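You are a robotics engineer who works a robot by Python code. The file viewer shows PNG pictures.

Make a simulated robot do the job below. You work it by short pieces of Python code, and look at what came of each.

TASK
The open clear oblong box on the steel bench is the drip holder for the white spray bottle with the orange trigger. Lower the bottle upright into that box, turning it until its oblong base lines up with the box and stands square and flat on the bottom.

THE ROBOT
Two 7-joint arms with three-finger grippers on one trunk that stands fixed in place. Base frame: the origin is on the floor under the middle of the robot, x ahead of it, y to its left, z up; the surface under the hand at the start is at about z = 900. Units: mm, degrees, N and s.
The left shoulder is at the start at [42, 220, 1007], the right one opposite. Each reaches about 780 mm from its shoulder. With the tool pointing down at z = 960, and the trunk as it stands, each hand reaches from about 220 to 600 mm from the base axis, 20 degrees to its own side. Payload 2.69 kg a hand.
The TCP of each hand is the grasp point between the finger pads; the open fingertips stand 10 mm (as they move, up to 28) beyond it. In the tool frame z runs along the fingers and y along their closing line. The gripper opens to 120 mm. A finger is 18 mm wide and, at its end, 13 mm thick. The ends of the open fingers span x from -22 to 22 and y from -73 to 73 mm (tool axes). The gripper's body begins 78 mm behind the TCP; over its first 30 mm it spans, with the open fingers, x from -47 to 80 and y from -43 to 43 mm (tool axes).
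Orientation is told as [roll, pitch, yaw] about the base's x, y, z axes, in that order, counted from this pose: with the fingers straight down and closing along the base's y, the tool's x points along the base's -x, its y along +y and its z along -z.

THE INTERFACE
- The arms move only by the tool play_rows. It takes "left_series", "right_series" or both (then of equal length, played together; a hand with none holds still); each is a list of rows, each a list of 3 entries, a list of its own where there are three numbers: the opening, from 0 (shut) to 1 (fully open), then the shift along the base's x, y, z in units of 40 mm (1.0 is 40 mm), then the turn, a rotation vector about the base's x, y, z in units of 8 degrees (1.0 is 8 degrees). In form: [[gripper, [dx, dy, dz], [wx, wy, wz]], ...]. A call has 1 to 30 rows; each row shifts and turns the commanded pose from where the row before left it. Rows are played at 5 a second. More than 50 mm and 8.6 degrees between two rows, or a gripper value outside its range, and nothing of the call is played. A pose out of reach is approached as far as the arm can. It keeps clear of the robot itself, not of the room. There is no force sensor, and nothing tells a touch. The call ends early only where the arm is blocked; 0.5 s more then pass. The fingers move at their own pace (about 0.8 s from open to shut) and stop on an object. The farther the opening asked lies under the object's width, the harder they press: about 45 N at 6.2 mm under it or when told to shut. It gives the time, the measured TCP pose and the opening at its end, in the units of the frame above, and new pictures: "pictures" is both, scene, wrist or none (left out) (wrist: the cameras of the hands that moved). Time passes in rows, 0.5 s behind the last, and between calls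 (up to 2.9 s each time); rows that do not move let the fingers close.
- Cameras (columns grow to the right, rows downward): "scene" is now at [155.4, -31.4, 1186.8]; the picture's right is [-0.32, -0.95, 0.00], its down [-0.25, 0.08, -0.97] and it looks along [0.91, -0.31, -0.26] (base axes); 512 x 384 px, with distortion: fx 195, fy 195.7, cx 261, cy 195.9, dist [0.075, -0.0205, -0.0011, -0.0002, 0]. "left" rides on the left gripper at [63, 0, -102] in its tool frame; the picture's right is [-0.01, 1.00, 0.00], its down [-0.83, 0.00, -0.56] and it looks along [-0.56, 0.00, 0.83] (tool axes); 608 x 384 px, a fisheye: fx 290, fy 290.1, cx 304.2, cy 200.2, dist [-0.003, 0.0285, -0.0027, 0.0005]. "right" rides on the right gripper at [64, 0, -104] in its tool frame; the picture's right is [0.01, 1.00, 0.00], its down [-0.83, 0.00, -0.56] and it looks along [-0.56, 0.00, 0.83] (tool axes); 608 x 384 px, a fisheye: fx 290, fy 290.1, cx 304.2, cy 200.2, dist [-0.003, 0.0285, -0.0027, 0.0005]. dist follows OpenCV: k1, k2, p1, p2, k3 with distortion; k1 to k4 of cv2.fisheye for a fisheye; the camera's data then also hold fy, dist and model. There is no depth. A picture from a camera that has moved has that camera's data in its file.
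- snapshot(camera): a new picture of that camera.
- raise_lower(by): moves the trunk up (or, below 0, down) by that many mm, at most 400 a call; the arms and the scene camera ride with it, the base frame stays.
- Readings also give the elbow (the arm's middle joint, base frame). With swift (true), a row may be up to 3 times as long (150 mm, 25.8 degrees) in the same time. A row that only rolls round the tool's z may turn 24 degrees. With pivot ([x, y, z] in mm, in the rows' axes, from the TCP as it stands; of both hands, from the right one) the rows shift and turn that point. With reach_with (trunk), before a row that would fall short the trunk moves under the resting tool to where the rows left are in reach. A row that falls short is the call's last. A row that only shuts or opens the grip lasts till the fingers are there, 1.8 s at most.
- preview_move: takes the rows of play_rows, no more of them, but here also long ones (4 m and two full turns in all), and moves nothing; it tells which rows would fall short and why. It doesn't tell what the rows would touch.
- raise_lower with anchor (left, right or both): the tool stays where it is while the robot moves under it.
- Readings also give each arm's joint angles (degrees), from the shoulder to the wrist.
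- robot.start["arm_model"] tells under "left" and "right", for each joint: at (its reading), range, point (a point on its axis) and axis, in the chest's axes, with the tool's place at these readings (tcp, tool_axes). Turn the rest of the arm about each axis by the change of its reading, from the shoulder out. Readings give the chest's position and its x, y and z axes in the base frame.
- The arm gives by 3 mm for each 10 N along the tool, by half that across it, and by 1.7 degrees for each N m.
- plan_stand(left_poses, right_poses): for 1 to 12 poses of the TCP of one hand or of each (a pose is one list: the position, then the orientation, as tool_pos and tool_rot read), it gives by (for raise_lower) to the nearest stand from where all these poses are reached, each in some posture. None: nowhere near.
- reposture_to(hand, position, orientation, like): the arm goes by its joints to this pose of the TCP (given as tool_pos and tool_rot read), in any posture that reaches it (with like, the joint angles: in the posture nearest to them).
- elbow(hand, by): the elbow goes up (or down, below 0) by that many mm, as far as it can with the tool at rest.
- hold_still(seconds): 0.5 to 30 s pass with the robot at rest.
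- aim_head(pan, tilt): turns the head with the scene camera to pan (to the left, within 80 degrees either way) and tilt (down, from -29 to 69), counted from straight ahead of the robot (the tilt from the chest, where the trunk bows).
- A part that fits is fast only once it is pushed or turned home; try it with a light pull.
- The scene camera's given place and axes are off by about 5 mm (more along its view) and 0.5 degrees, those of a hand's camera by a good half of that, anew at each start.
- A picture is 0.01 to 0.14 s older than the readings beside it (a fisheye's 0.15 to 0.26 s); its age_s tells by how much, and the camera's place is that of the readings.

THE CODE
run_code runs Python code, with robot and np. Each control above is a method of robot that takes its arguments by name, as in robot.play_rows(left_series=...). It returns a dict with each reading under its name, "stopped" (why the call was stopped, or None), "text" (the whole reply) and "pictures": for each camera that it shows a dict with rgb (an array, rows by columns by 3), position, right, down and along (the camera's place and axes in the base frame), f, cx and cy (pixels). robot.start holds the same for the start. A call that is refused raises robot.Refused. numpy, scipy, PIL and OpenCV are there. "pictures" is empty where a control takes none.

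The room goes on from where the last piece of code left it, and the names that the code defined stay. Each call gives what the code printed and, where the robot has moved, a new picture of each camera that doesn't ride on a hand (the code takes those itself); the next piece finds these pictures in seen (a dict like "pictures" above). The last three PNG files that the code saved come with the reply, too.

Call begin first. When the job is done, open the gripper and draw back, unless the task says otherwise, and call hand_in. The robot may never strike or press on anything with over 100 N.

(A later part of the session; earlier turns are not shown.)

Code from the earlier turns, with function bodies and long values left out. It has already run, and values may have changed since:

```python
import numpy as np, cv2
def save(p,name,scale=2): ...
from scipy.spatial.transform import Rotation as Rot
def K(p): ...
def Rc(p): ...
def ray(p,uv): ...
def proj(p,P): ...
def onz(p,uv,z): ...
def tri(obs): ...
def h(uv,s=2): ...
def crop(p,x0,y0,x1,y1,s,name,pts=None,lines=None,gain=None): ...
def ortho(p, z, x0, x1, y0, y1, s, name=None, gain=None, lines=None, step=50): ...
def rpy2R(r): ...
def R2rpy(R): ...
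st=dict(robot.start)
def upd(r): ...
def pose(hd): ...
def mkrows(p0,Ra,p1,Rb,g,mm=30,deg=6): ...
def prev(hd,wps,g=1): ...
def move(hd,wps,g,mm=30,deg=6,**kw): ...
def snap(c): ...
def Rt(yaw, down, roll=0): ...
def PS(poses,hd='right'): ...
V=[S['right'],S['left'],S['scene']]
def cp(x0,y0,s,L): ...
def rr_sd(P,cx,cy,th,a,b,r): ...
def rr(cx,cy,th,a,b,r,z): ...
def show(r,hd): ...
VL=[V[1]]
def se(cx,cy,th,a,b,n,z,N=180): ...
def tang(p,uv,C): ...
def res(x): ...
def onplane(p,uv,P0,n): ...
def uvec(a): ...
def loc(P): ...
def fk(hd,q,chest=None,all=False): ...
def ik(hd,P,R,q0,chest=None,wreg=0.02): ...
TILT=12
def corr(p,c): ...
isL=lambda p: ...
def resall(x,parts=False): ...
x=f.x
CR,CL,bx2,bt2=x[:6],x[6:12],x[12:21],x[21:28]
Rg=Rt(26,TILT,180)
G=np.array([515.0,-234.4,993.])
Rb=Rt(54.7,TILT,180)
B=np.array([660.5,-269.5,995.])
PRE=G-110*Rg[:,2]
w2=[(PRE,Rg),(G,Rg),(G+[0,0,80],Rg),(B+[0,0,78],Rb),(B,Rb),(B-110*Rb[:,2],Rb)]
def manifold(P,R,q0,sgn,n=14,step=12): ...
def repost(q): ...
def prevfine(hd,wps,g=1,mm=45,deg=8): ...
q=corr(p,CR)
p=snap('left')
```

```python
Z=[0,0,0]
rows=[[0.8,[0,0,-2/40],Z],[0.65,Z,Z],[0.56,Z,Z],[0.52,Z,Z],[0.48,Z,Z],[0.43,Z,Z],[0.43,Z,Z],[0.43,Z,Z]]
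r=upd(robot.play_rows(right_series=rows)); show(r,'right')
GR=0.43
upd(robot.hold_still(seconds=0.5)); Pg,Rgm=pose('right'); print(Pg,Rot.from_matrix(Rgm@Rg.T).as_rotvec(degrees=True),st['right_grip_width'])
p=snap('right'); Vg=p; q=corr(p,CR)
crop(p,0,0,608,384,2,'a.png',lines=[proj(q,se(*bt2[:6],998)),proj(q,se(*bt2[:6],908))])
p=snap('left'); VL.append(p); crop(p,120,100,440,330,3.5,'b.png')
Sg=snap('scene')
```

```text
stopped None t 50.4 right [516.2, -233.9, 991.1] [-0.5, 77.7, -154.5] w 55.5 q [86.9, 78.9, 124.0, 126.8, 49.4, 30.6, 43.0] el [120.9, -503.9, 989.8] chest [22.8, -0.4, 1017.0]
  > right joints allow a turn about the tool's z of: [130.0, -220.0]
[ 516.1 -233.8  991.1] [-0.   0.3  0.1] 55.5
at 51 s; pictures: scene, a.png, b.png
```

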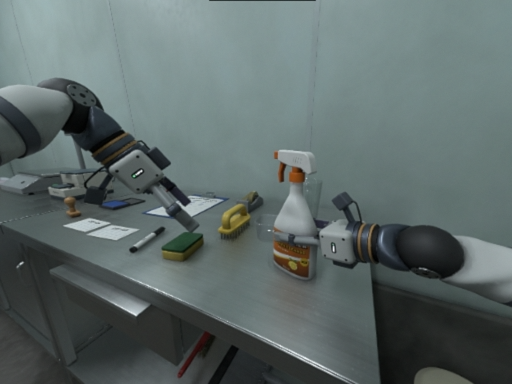

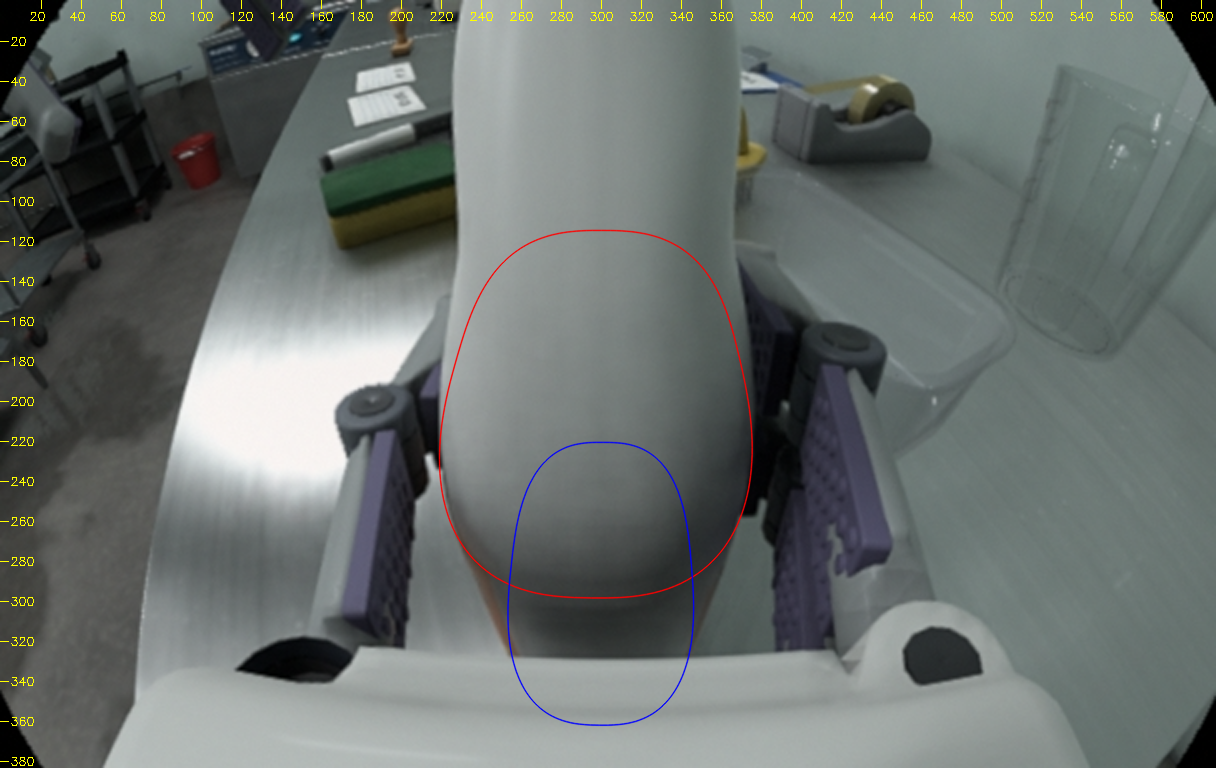

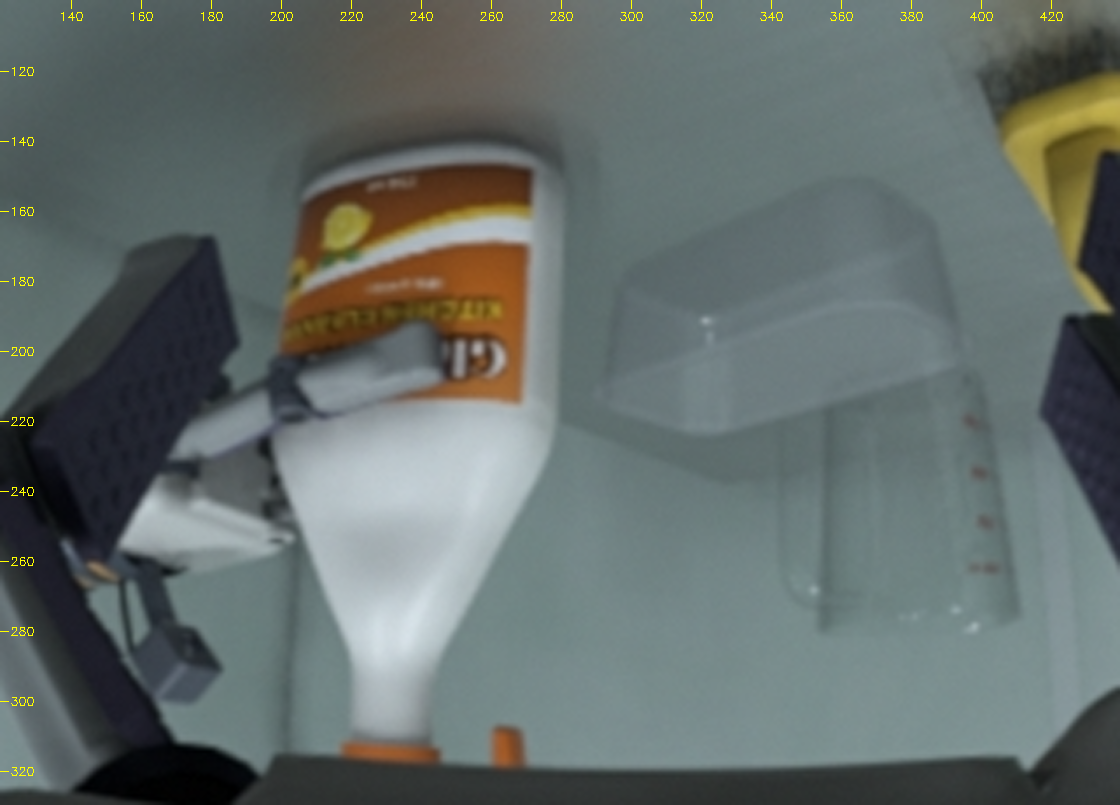

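```python
GR=0.42
r=upd(robot.play_rows(right_series=[[GR,[0,0,4/40],Z]]*5+[[GR,Z,Z]]*2)); show(r,'right')
upd(robot.hold_still(seconds=0.5)); P1,R1=pose('right'); print(P1,Rot.from_matrix(R1@Rgm.T).as_rotvec(degrees=True),st['right_grip_width'])
def held(P,R,pts): return (pts-Pg)@Rgm@R.T+P
Cb=lambda z: se(*bt2[:6],z)
p=snap('right'); q=corr(p,CR)
crop(p,0,0,608,384,2,'a.png',lines=[proj(q,held(P1,R1,Cb(998))),proj(q,held(P1,R1,Cb(908)))])
p=snap('left'); q=corr(p,CL); crop(p,120,100,440,330,3.5,'b.png',lines=[proj(q,held(P1,R1,Cb(999))),proj(q,held(P1,R1,Cb(913)))])
print(prev('right',[(Pg+[0,0,80],Rg),(B+[0,0,78],Rb),(B,Rb)],g=GR))
```

```text
stopped None t 52.4 right [517.1, -232.8, 1011.6] [-0.7, 77.6, -154.7] w 54.8 q [90.7, 78.2, 124.4, 126.0, 54.8, 33.2, 39.7] el [122.5, -499.4, 994.0] chest [23.4, 0.6, 1015.8]
  > right joints allow a turn about the tool's z of: [140.0, -220.0]
[ 517.1 -232.8 1011.5] [-0.   0.1 -0.1] 54.8
every row is in reach
at 53 s; pictures: scene, a.png, b.png
```

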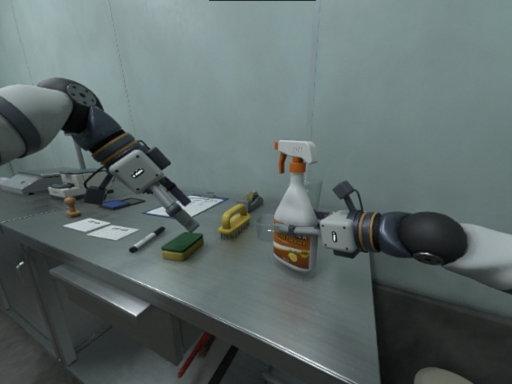

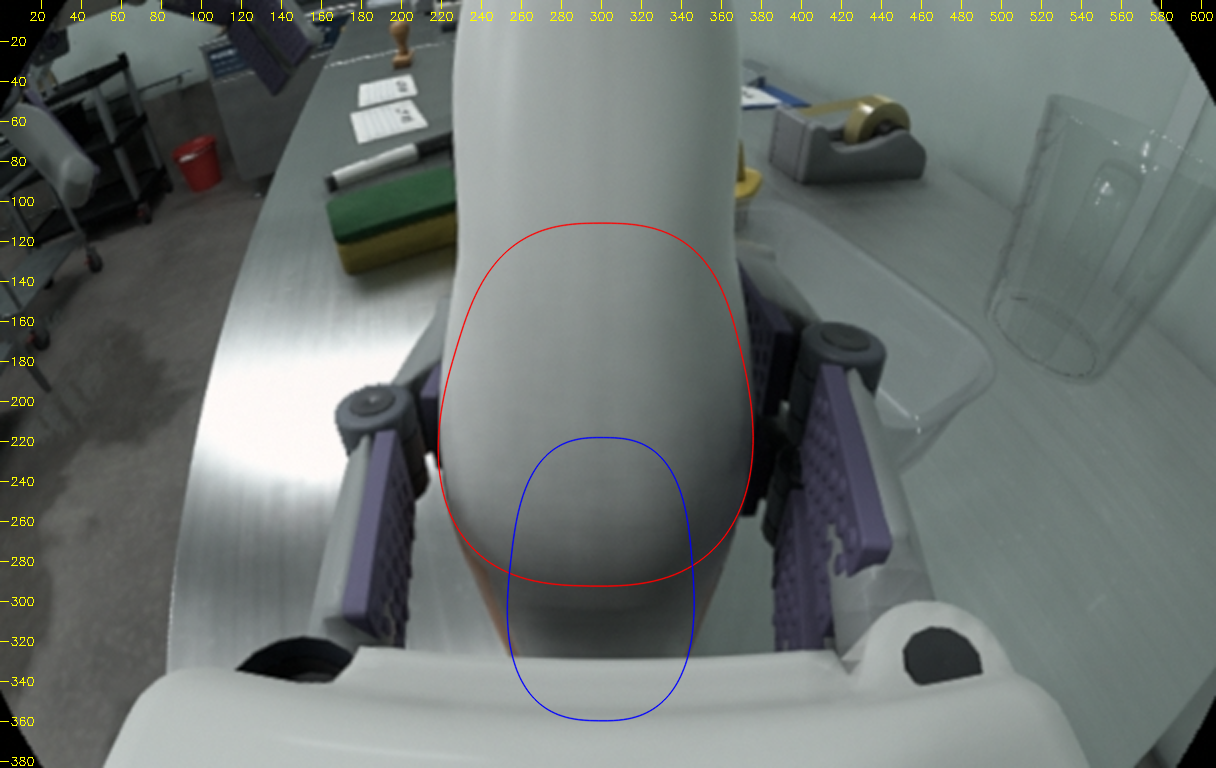

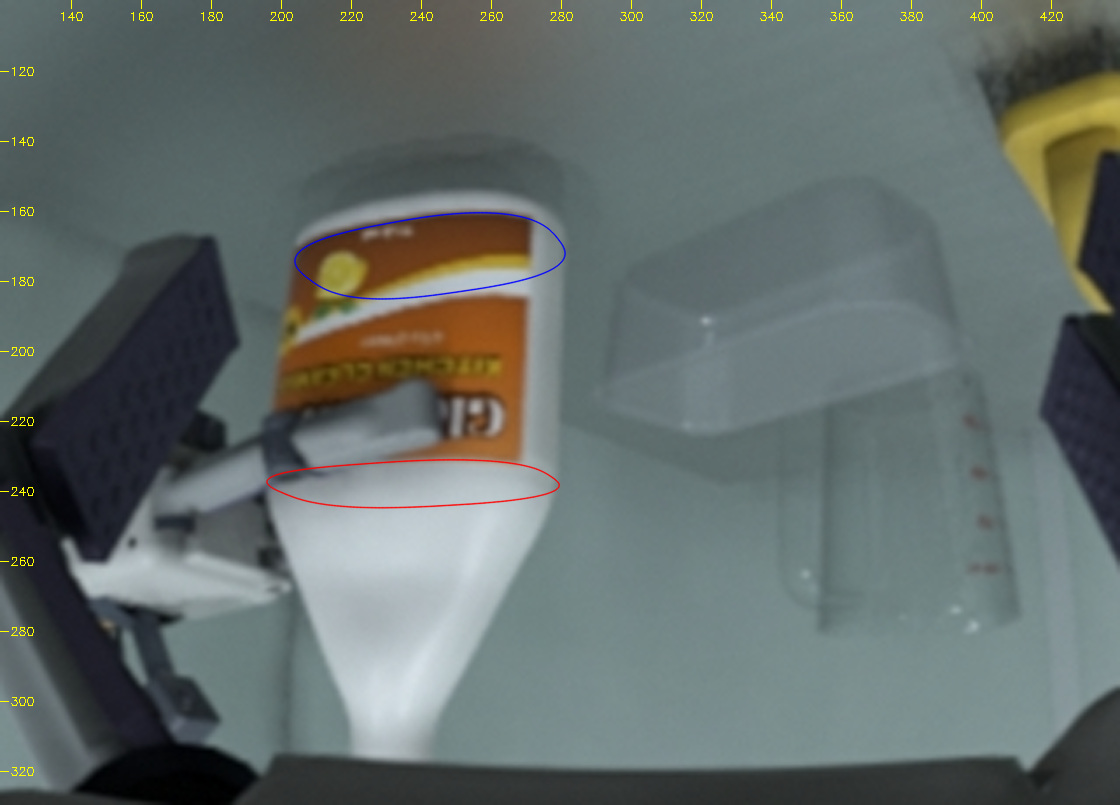

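```python
move('right',[(np.array([517,-234,1071.]),Rg)],GR,mm=10)
move('right',[(np.array([590,-255,1072.]),Rt(40,TILT,180))],GR,mm=10,deg=2)
print(prev('right',[(np.array([660.5,-269.5,1071]),Rb),(B,Rb)],g=GR))
```

```text
stopped None t 54.5 right [516.0, -235.4, 1070.6] [-0.9, 78.1, -154.8] w 54.8 q [100.7, 75.3, 126.5, 122.4, 67.2, 41.3, 32.5] el [141.0, -495.7, 1008.1] chest [23.4, 0.6, 1015.8]
  > right joints allow a turn about the tool's z of: [140.0, -210.0]
stopped None t 56.6 right [589.5, -255.4, 1072.1] [0.6, 78.1, -139.3] w 54.8 q [104.0, 63.8, 123.8, 91.1, 108.5, 40.7, -20.3] el [191.5, -468.6, 999.2] chest [24.4, 0.1, 1014.1]
  > right joints allow a turn about the tool's z of: [200.0, -150.0]
every row is in reach
at 57 s; pictures: scene
```

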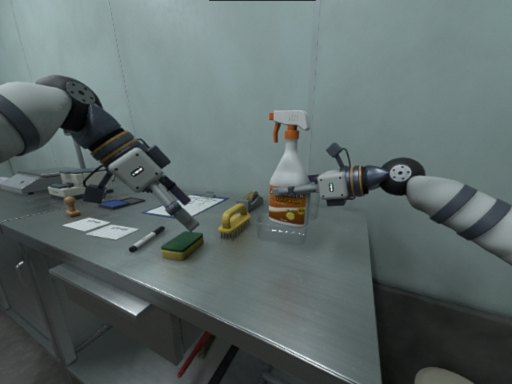

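```python
move('right',[(np.array([660.5,-269.5,1068]),Rb)],GR,mm=8,deg=1.6)
def boxlines(q,b=None):
    b=bx2 if b is None else b
    return [proj(q,rr(*b[:7])),proj(q,rr(b[0],b[1],b[2],b[3]-b[8],b[4]-b[8],b[5]-b[8]*.5,b[7]))]
def state():
    upd(robot.hold_still(seconds=0.5)); P1,R1=pose('right')
    base=held(P1,R1,np.array([[bt2[0],bt2[1],901.]]))[0]; d=base[:2]-bx2[:2]
    dR=R1@Rgm.T; ax=dR@uvec(bt2[2]); up=dR[:,2]
    print('tcp',P1,'w',st['right_grip_width'],'base along/lat/z',round(d@uvec(bx2[2])[:2],1),round(d@uvec(bx2[2]+90)[:2],1),round(base[2],1),'heading',round(np.degrees(np.arctan2(ax[1],ax[0])),1),'lean along/lat',np.degrees([up@uvec(bx2[2]),up@uvec(bx2[2]+90)]).round(2))
    return P1,R1
P1,R1=state()
p=snap('right'); Vh=p; q=corr(p,CR)
crop(p,150,80,460,340,3.6,'a.png',lines=boxlines(q)+[proj(q,held(P1,R1,Cb(903)))],gain=0.5)
crop(p,150,80,460,340,3.6,'c.png',gain=0.5)
p=snap('left'); q=corr(p,CL); crop(p,250,120,440,330,5,'b.png',lines=boxlines(q)+[proj(q,held(P1,R1,Cb(913)))])
```

```text
stopped None t 59.1 right [661.0, -268.8, 1069.0] [0.4, 78.0, -125.1] w 54.8 q [113.4, 37.7, 126.3, 34.4, 126.6, 70.4, -62.4] el [284.9, -380.5, 1032.9] chest [24.2, -0.5, 1015.3]
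  > right joints allow a turn about the tool's z of: [240.0, -110.0]
tcp [ 661.  -268.7 1068.7] w 54.8 base along/lat/z 0.3 -0.2 978.6 heading 54.3 lean along/lat [-0.4  0.2]
at 60 s; pictures: scene, a.png, c.png, b.png
```

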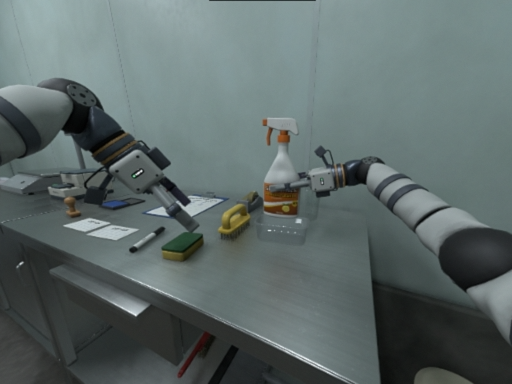

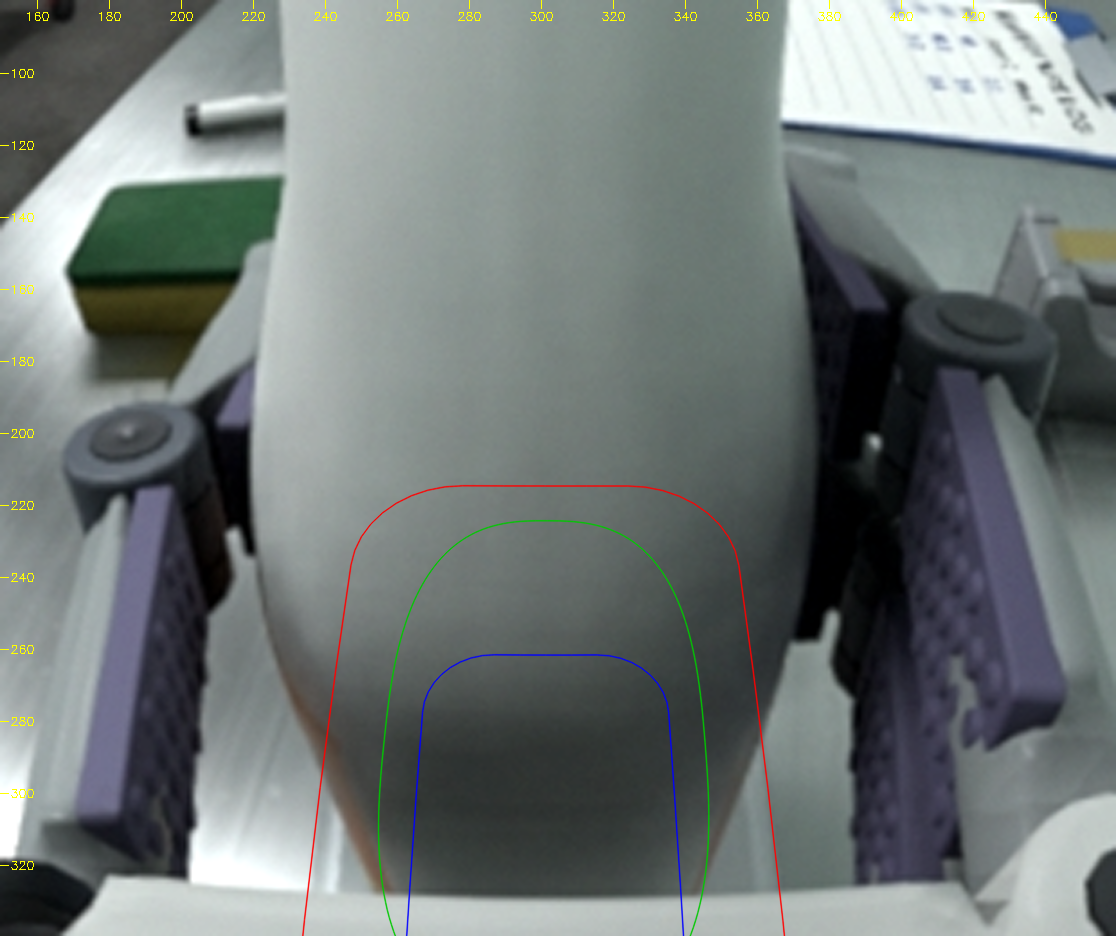

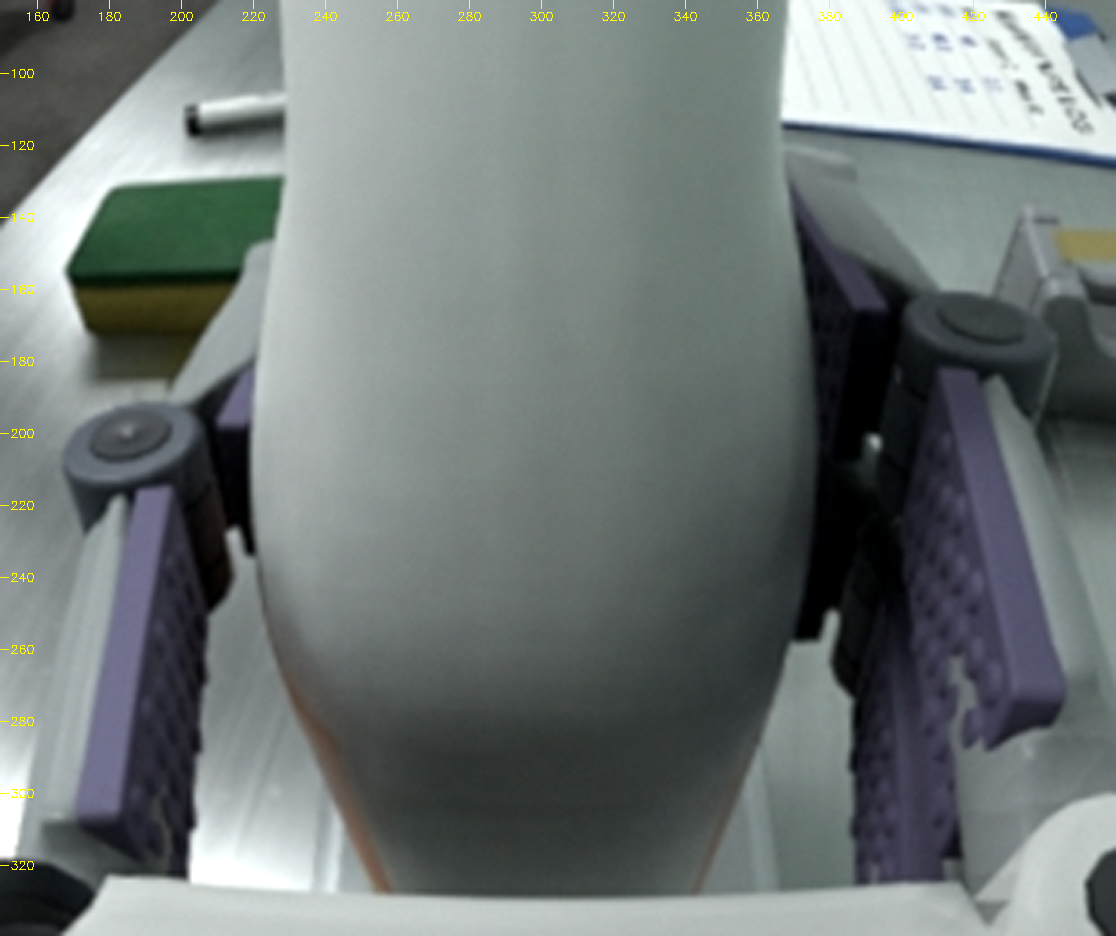

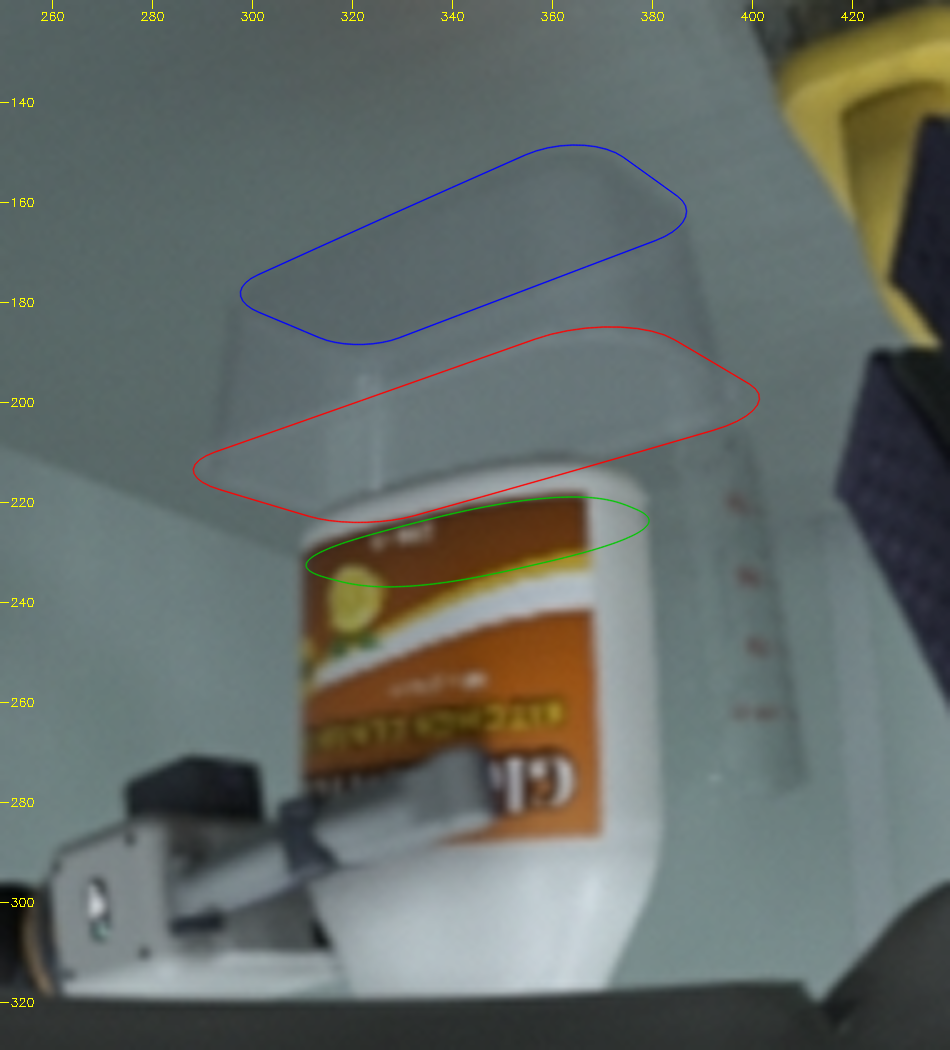

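```python
q9=corr(V[9],CR); F=x[28:].reshape(-1,3)
for nm,uv,ref in [('top',(620,553),F[2]),('bot',(693,762),F[3])]:
    o=onz(q9,cp(30,40,4,uv),ref[2]); d=o-ref; print(nm,o,np.degrees(np.arctan2(d[1],d[0])).round(1), (o-[*bt2[:2],0])[:2])
T,e=tri([(q9,h((256,106))),(corr(VL[1],CL),cp(245,135,5,(462,863))),(corr(VL[2],CL),cp(185,130,5,(402,889)))]); print(T,e,np.degrees(np.arctan2(T[1]-bt2[1],T[0]-bt2[0])))
# held label corners vs prediction
for nm,uv,Pw in [('Gtop',(601,836),np.array([552.85,-201.26,998.25]))]:
    print(proj(q,held(P1,R1,Pw[None])),cp(250,120,5,uv))
```

```text
top [ 564.6 -234.1  987. ] 24.5 [49.6  0.3]
bot [ 563.3 -236.4  917.6] 23.5 [48.3 -2. ]
[ 551.5 -216.3 1099.9] [array([0. , 0.9]), array([0.3, 0.5]), array([-0.1,  0.1])] 26.376241495430225
[371.1 286.6] [369.8 286.8]
at 60 s; pictures: none, as the robot has not moved
```

```python
Rb2=Rot.from_euler('z',54.7-25.0,degrees=True).as_matrix()@Rgm
TB=np.array([660.9,-268.7,0])
move('right',[(TB+[0,0,1060],Rb2)],GR,mm=5,deg=1)
move('right',[(TB+[0,0,1030],Rb2)],GR,mm=4,deg=1)
P1,R1=state()
p=snap('right'); q=corr(p,CR)
crop(p,190,220,420,340,5,'a.png',gain=0.5)
p=snap('left'); q=corr(p,CL); crop(p,250,120,440,330,5,'b.png',lines=boxlines(q)+[proj(q,held(P1,R1,Cb(913)))],gain=0.5)
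p=snap('scene'); crop(p,220,120,370,260,7,'c.png',gain=0.5)
```

```text
stopped None t 61.3 right [660.2, -268.4, 1060.8] [-1.5, 77.4, -125.4] w 54.8 q [114.6, 35.3, 126.3, 28.2, 127.0, 74.4, -65.8] el [290.8, -369.4, 1036.0] chest [24.3, -0.4, 1015.4]
  > right joints allow a turn about the tool's z of: [240.0, -100.0]
stopped None t 63.2 right [661.9, -268.7, 1029.1] [-0.2, 78.1, -124.2] w 54.8 q [108.7, 37.7, 127.6, 33.9, 128.6, 70.9, -67.4] el [286.2, -379.3, 1013.0] chest [24.4, -0.4, 1015.3]
  > right joints allow a turn about the tool's z of: [240.0, -100.0]
tcp [ 661.9 -268.7 1029.3] w 54.8 base along/lat/z 0.7 -0.8 939.2 heading 55.9 lean along/lat [-0.3  0.1]
at 64 s; pictures: scene, a.png, b.png, c.png
```

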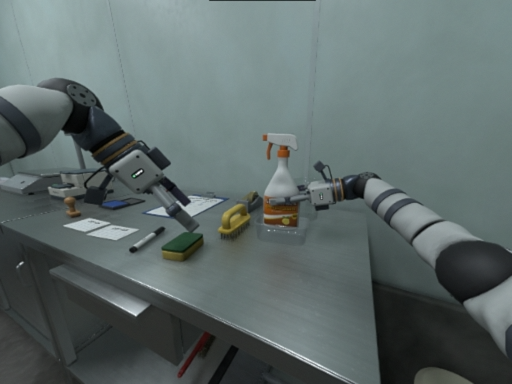

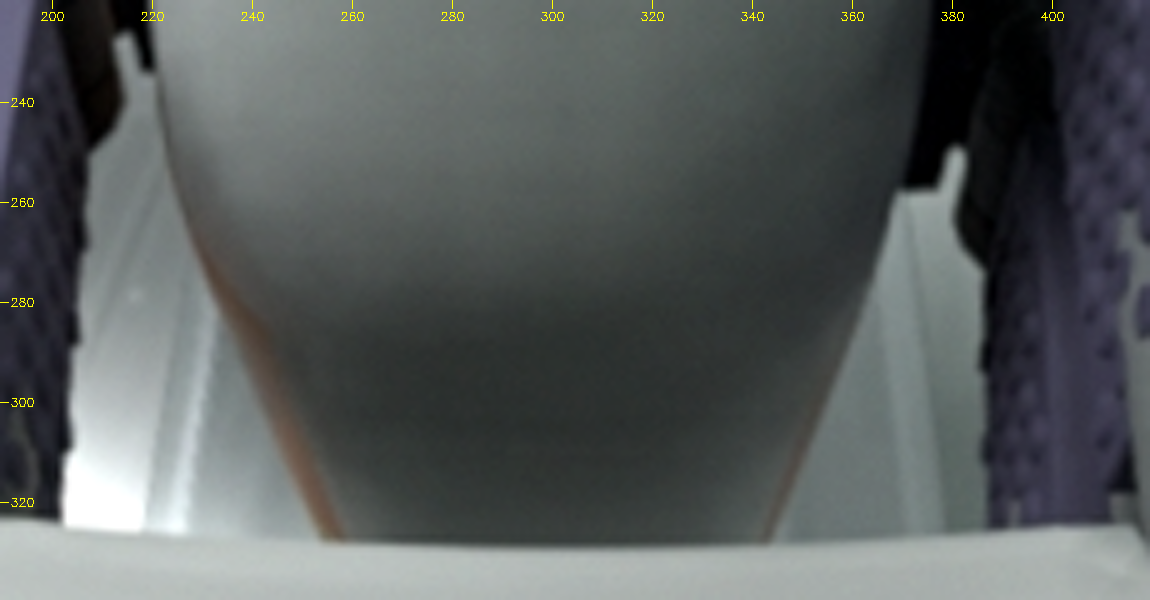

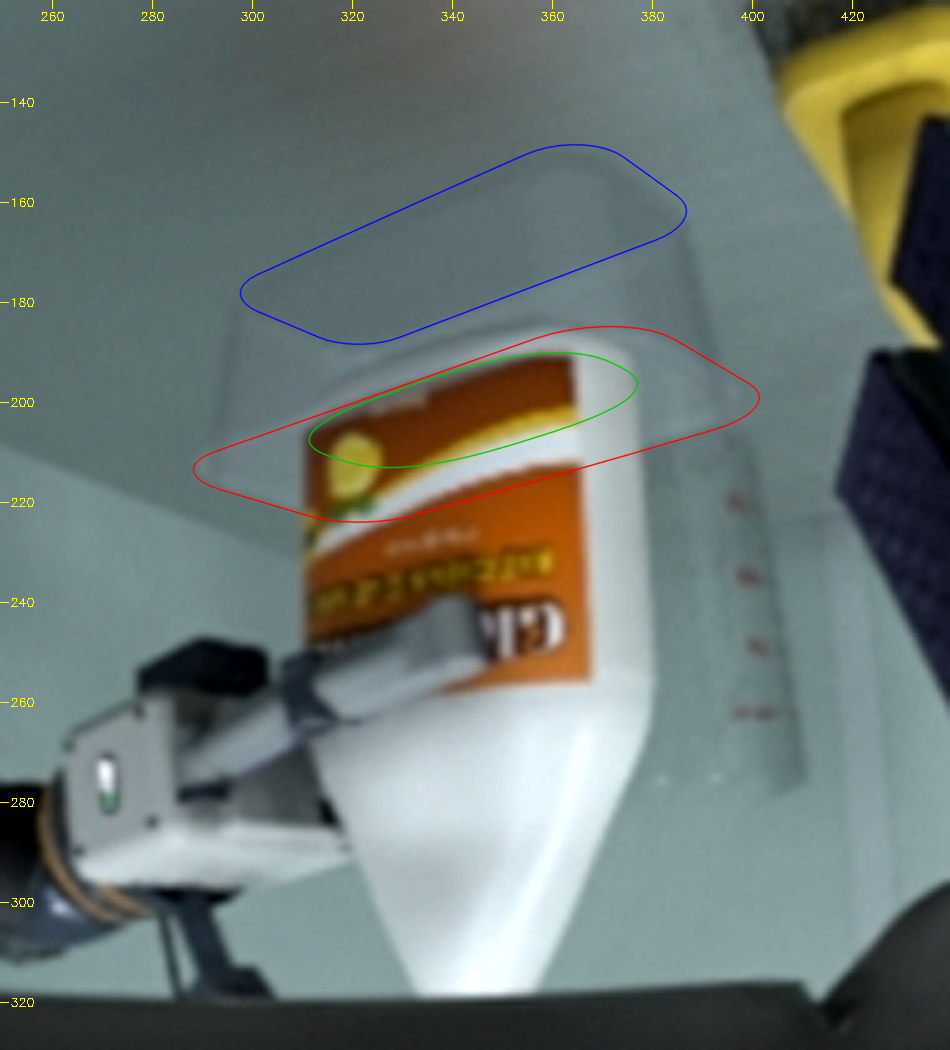

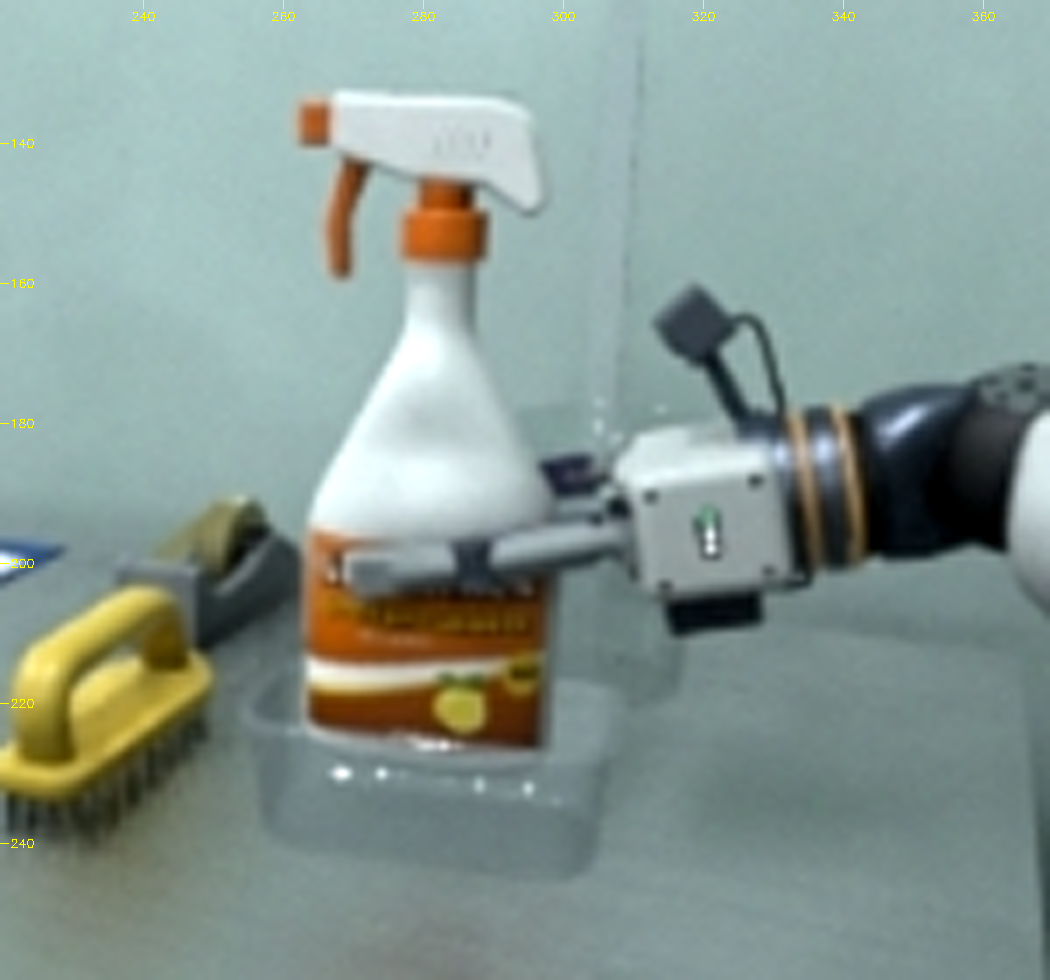

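```python
r=upd(robot.play_rows(right_series=[[GR,[-0.1/40,0.05/40,-3.5/40],Z]]*8+[[GR,Z,Z]])); show(r,'right')
P1,R1=state()
p=snap('right'); q=corr(p,CR); Ra=p
crop(p,190,220,420,340,5,'a.png',gain=0.5)
p=snap('left'); La=p; q=corr(p,CL); crop(p,250,120,440,330,5,'b.png',lines=boxlines(q)+[proj(q,held(P1,R1,Cb(913)))],gain=0.5)
p=snap('scene'); crop(p,220,120,370,260,7,'c.png',gain=0.5)
```

```text
stopped None t 65.6 right [659.7, -268.1, 1000.6] [-0.1, 78.2, -124.0] w 54.8 q [103.9, 39.5, 128.4, 38.2, 129.6, 68.3, -68.8] el [282.4, -387.2, 992.7] chest [24.4, -0.5, 1015.3]
  > right joints allow a turn about the tool's z of: [250.0, -100.0]
tcp [ 659.6 -268.1 1000.9] w 54.8 base along/lat/z -0.0 1.4 910.8 heading 56.1 lean along/lat [-0.4  0.1]
at 66 s; pictures: scene, a.png, b.png, c.png
```

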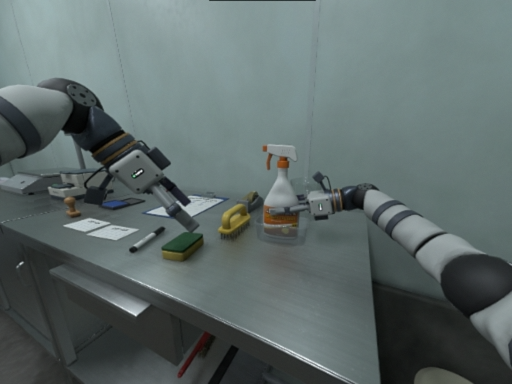

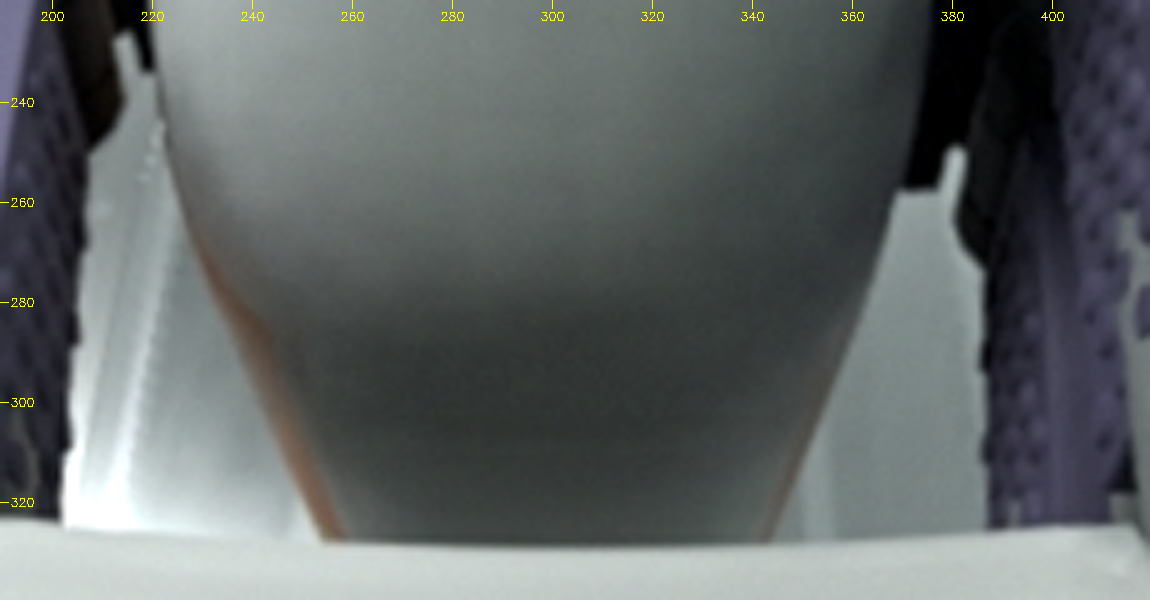

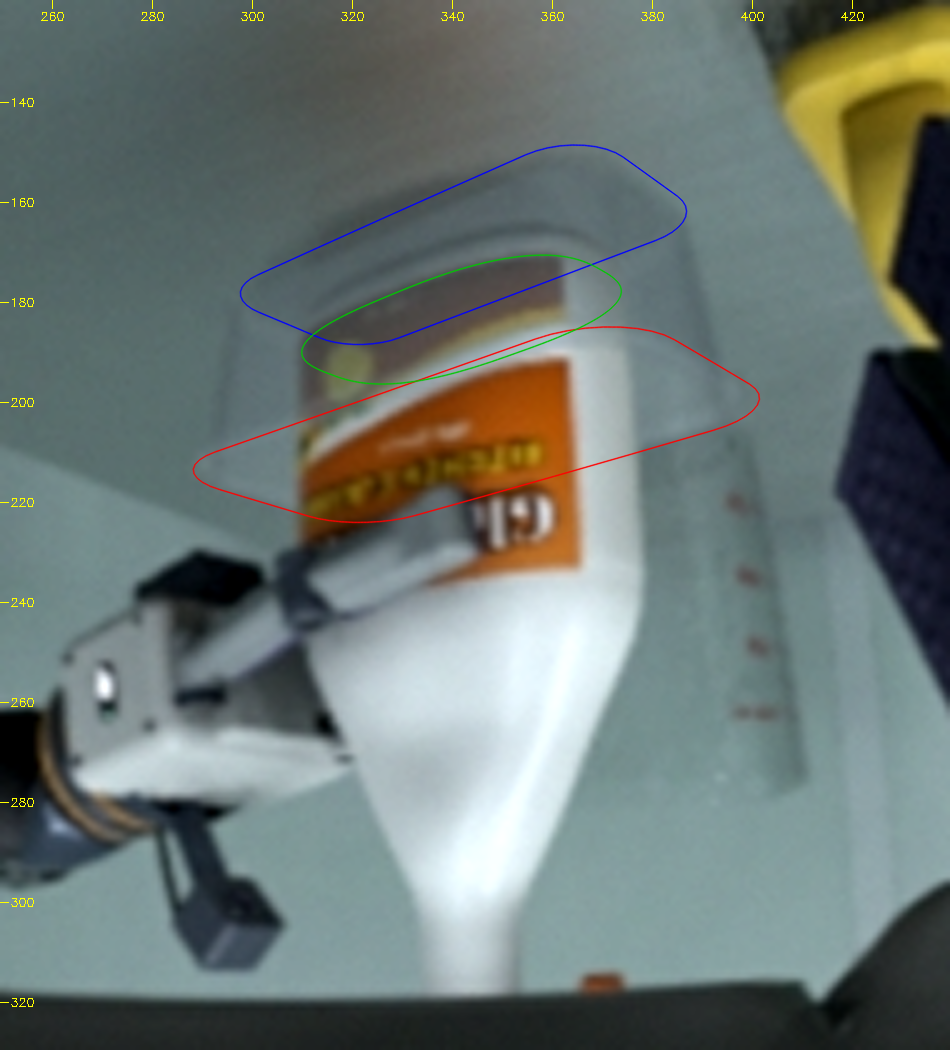

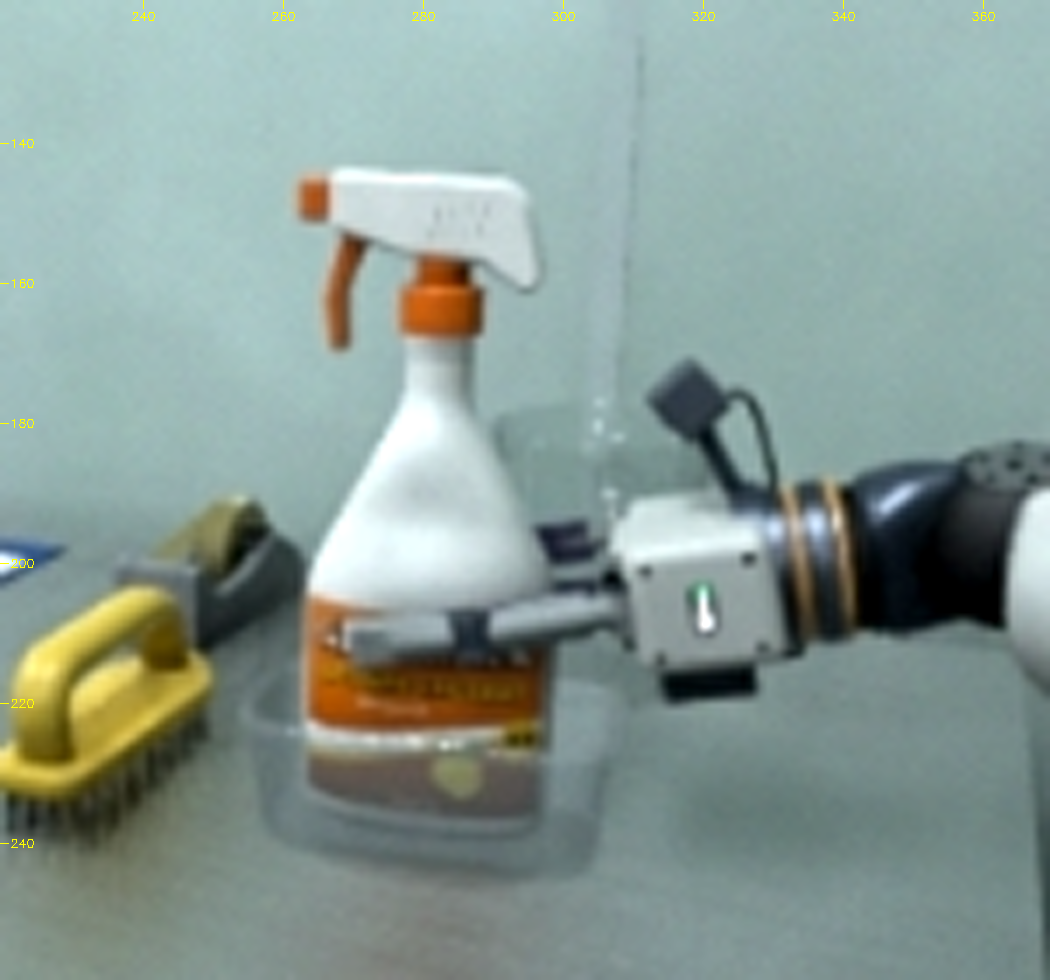

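```python
def shift(a,b,box):
    x0,y0,x1,y1=box
    A=cv2.cvtColor(a['rgb'],cv2.COLOR_RGB2GRAY).astype(np.float32); Bq=cv2.cvtColor(b['rgb'],cv2.COLOR_RGB2GRAY).astype(np.float32)
    Wm=np.array([[1,0,x0],[0,1,y0]],np.float32)
    res=cv2.matchTemplate(Bq[y0-12:y1+12,x0-12:x1+12],A[y0:y1,x0:x1],cv2.TM_CCOEFF_NORMED); j,i=np.unravel_index(res.argmax(),res.shape)
    Wm[0,2]+=i-12; Wm[1,2]+=j-12
    cc,Wm=cv2.findTransformECC(A[y0:y1,x0:x1].copy(),Bq,Wm,cv2.MOTION_TRANSLATION,(3,100,1e-6),None,1)
    return np.round(Wm[:,2]-[x0,y0],2)
np.set_printoptions(precision=2)
def track():
    P1,R1=state(); p=snap('left')
    print('   label px',shift(La,p,(345,200,372,240)),'hand px',shift(La,p,(260,232,300,280)),'ref px',shift(La,p,(392,212,414,270)),'cam z',p['position'][2])
    return p
r=upd(robot.play_rows(right_series=[[GR,[0.6/40,-0.42/40,-1/40],Z]]*2+[[GR,[0,0,-1.5/40],Z]]*2)); track()
r=upd(robot.play_rows(right_series=[[GR,[0,0,-1/40],Z]]*2)); p=track()
crop(p,250,120,440,330,5,'b.png',gain=0.5)
p=snap('right'); crop(p,190,220,420,340,5,'a.png',gain=0.5)
```

```text
tcp [ 661.2 -269.5  995.8] w 54.8 base along/lat/z -0.4 -0.7 905.7 heading 56.0 lean along/lat [-0.3   0.08]
   label px [ 0.66 -3.24] hand px [ 1.16 -2.71] ref px [-0.02 -0.  ] cam z 1097.5
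tcp [ 660.8 -268.3  996.7] w 54.8 base along/lat/z 0.2 -0.1 906.6 heading 56.0 lean along/lat [-0.21  0.31]
   label px [ 0.46 -3.82] hand px [ 0.86 -2.97] ref px [0.04 0.05] cam z 1097.3
at 69 s; pictures: scene, b.png, a.png
```

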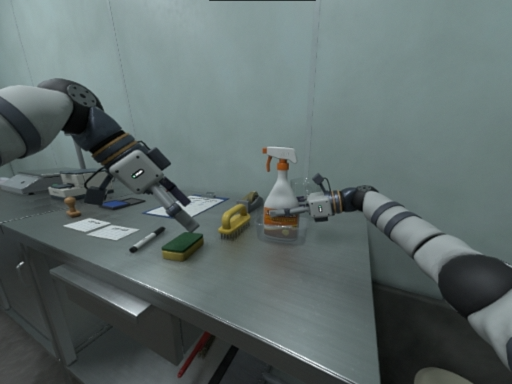

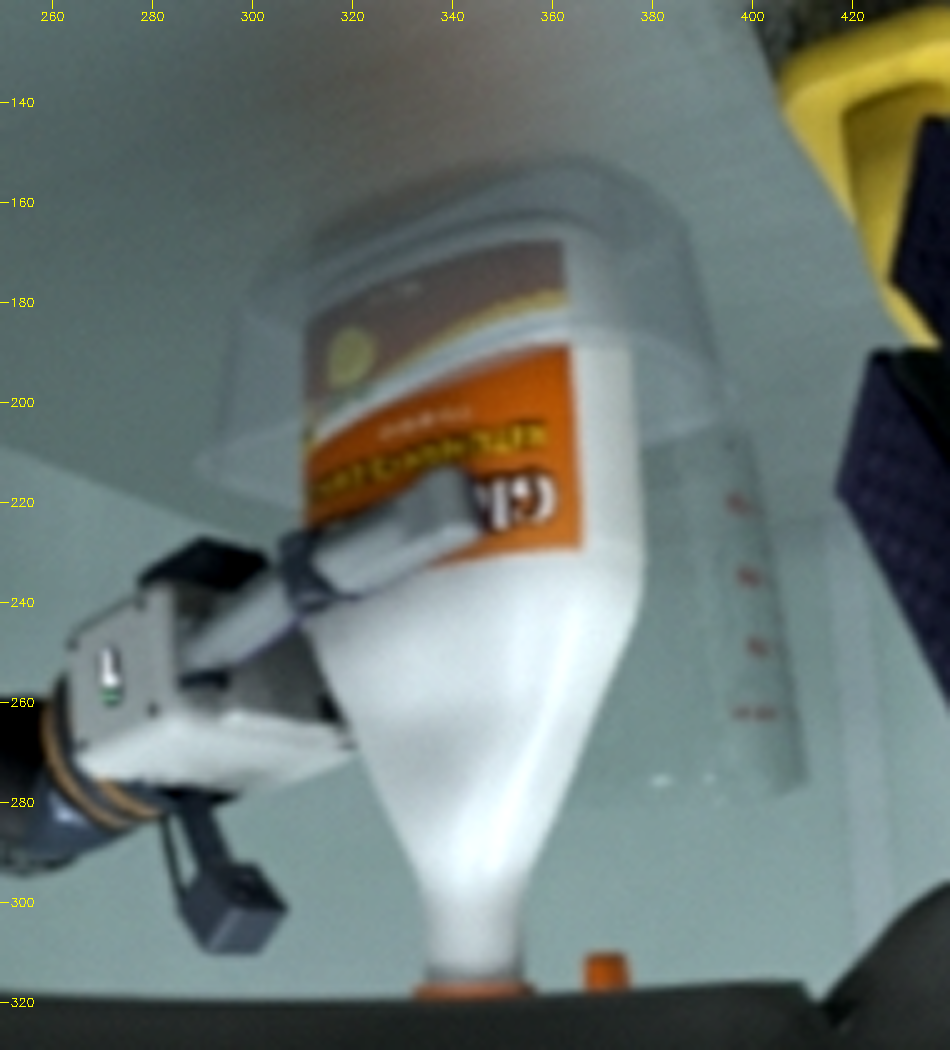

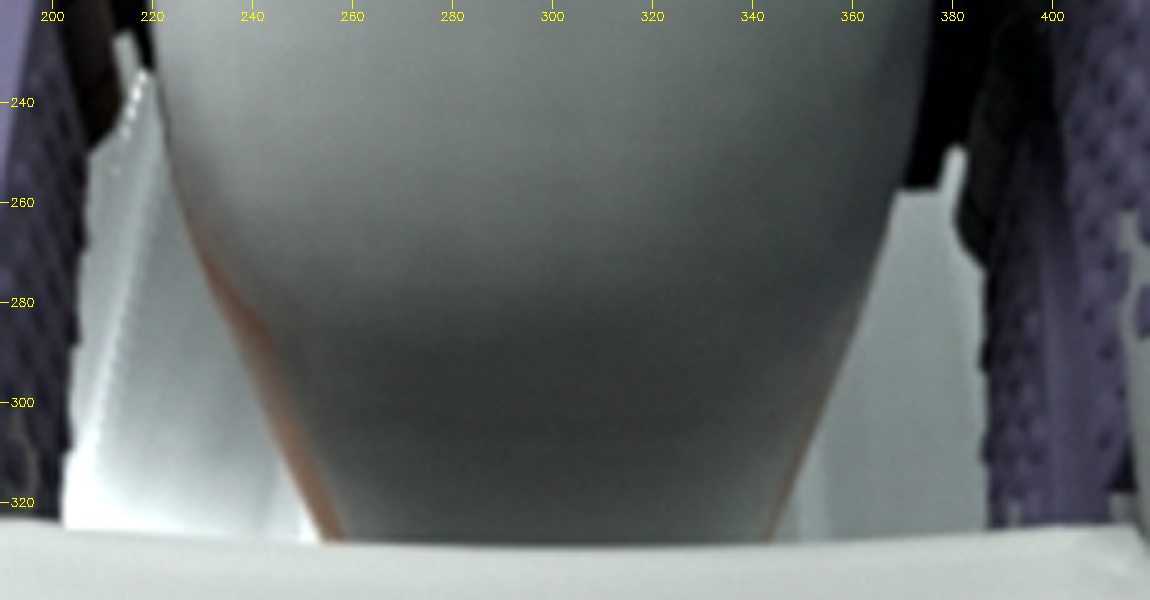

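```python
r=upd(robot.play_rows(right_series=[[GR,[0,0,-1/40],Z]]*2)); p=track()
r=upd(robot.play_rows(right_series=[[GR,[0,0,-1/40],Z]]*2)); p=track()
crop(p,250,120,440,330,5,'b.png',gain=0.5)
p=snap('right'); crop(p,190,220,420,340,5,'a.png',gain=0.5)
```

```text
tcp [ 662.  -268.6  995.2] w 54.8 base along/lat/z 0.6 -1.0 905.1 heading 55.9 lean along/lat [-0.2   0.16]
   label px [ 0.56 -4.36] hand px [ 1.12 -3.24] ref px [0.08 0.03] cam z 1097.4
tcp [ 661.6 -268.7  995. ] w 54.8 base along/lat/z 0.6 -0.8 904.9 heading 55.9 lean along/lat [-0.4  0.2]
   label px [ 0.47 -4.7 ] hand px [ 1.01 -3.65] ref px [ 0.17 -0.16] cam z 1097.4
at 71 s; pictures: scene, b.png, a.png
```

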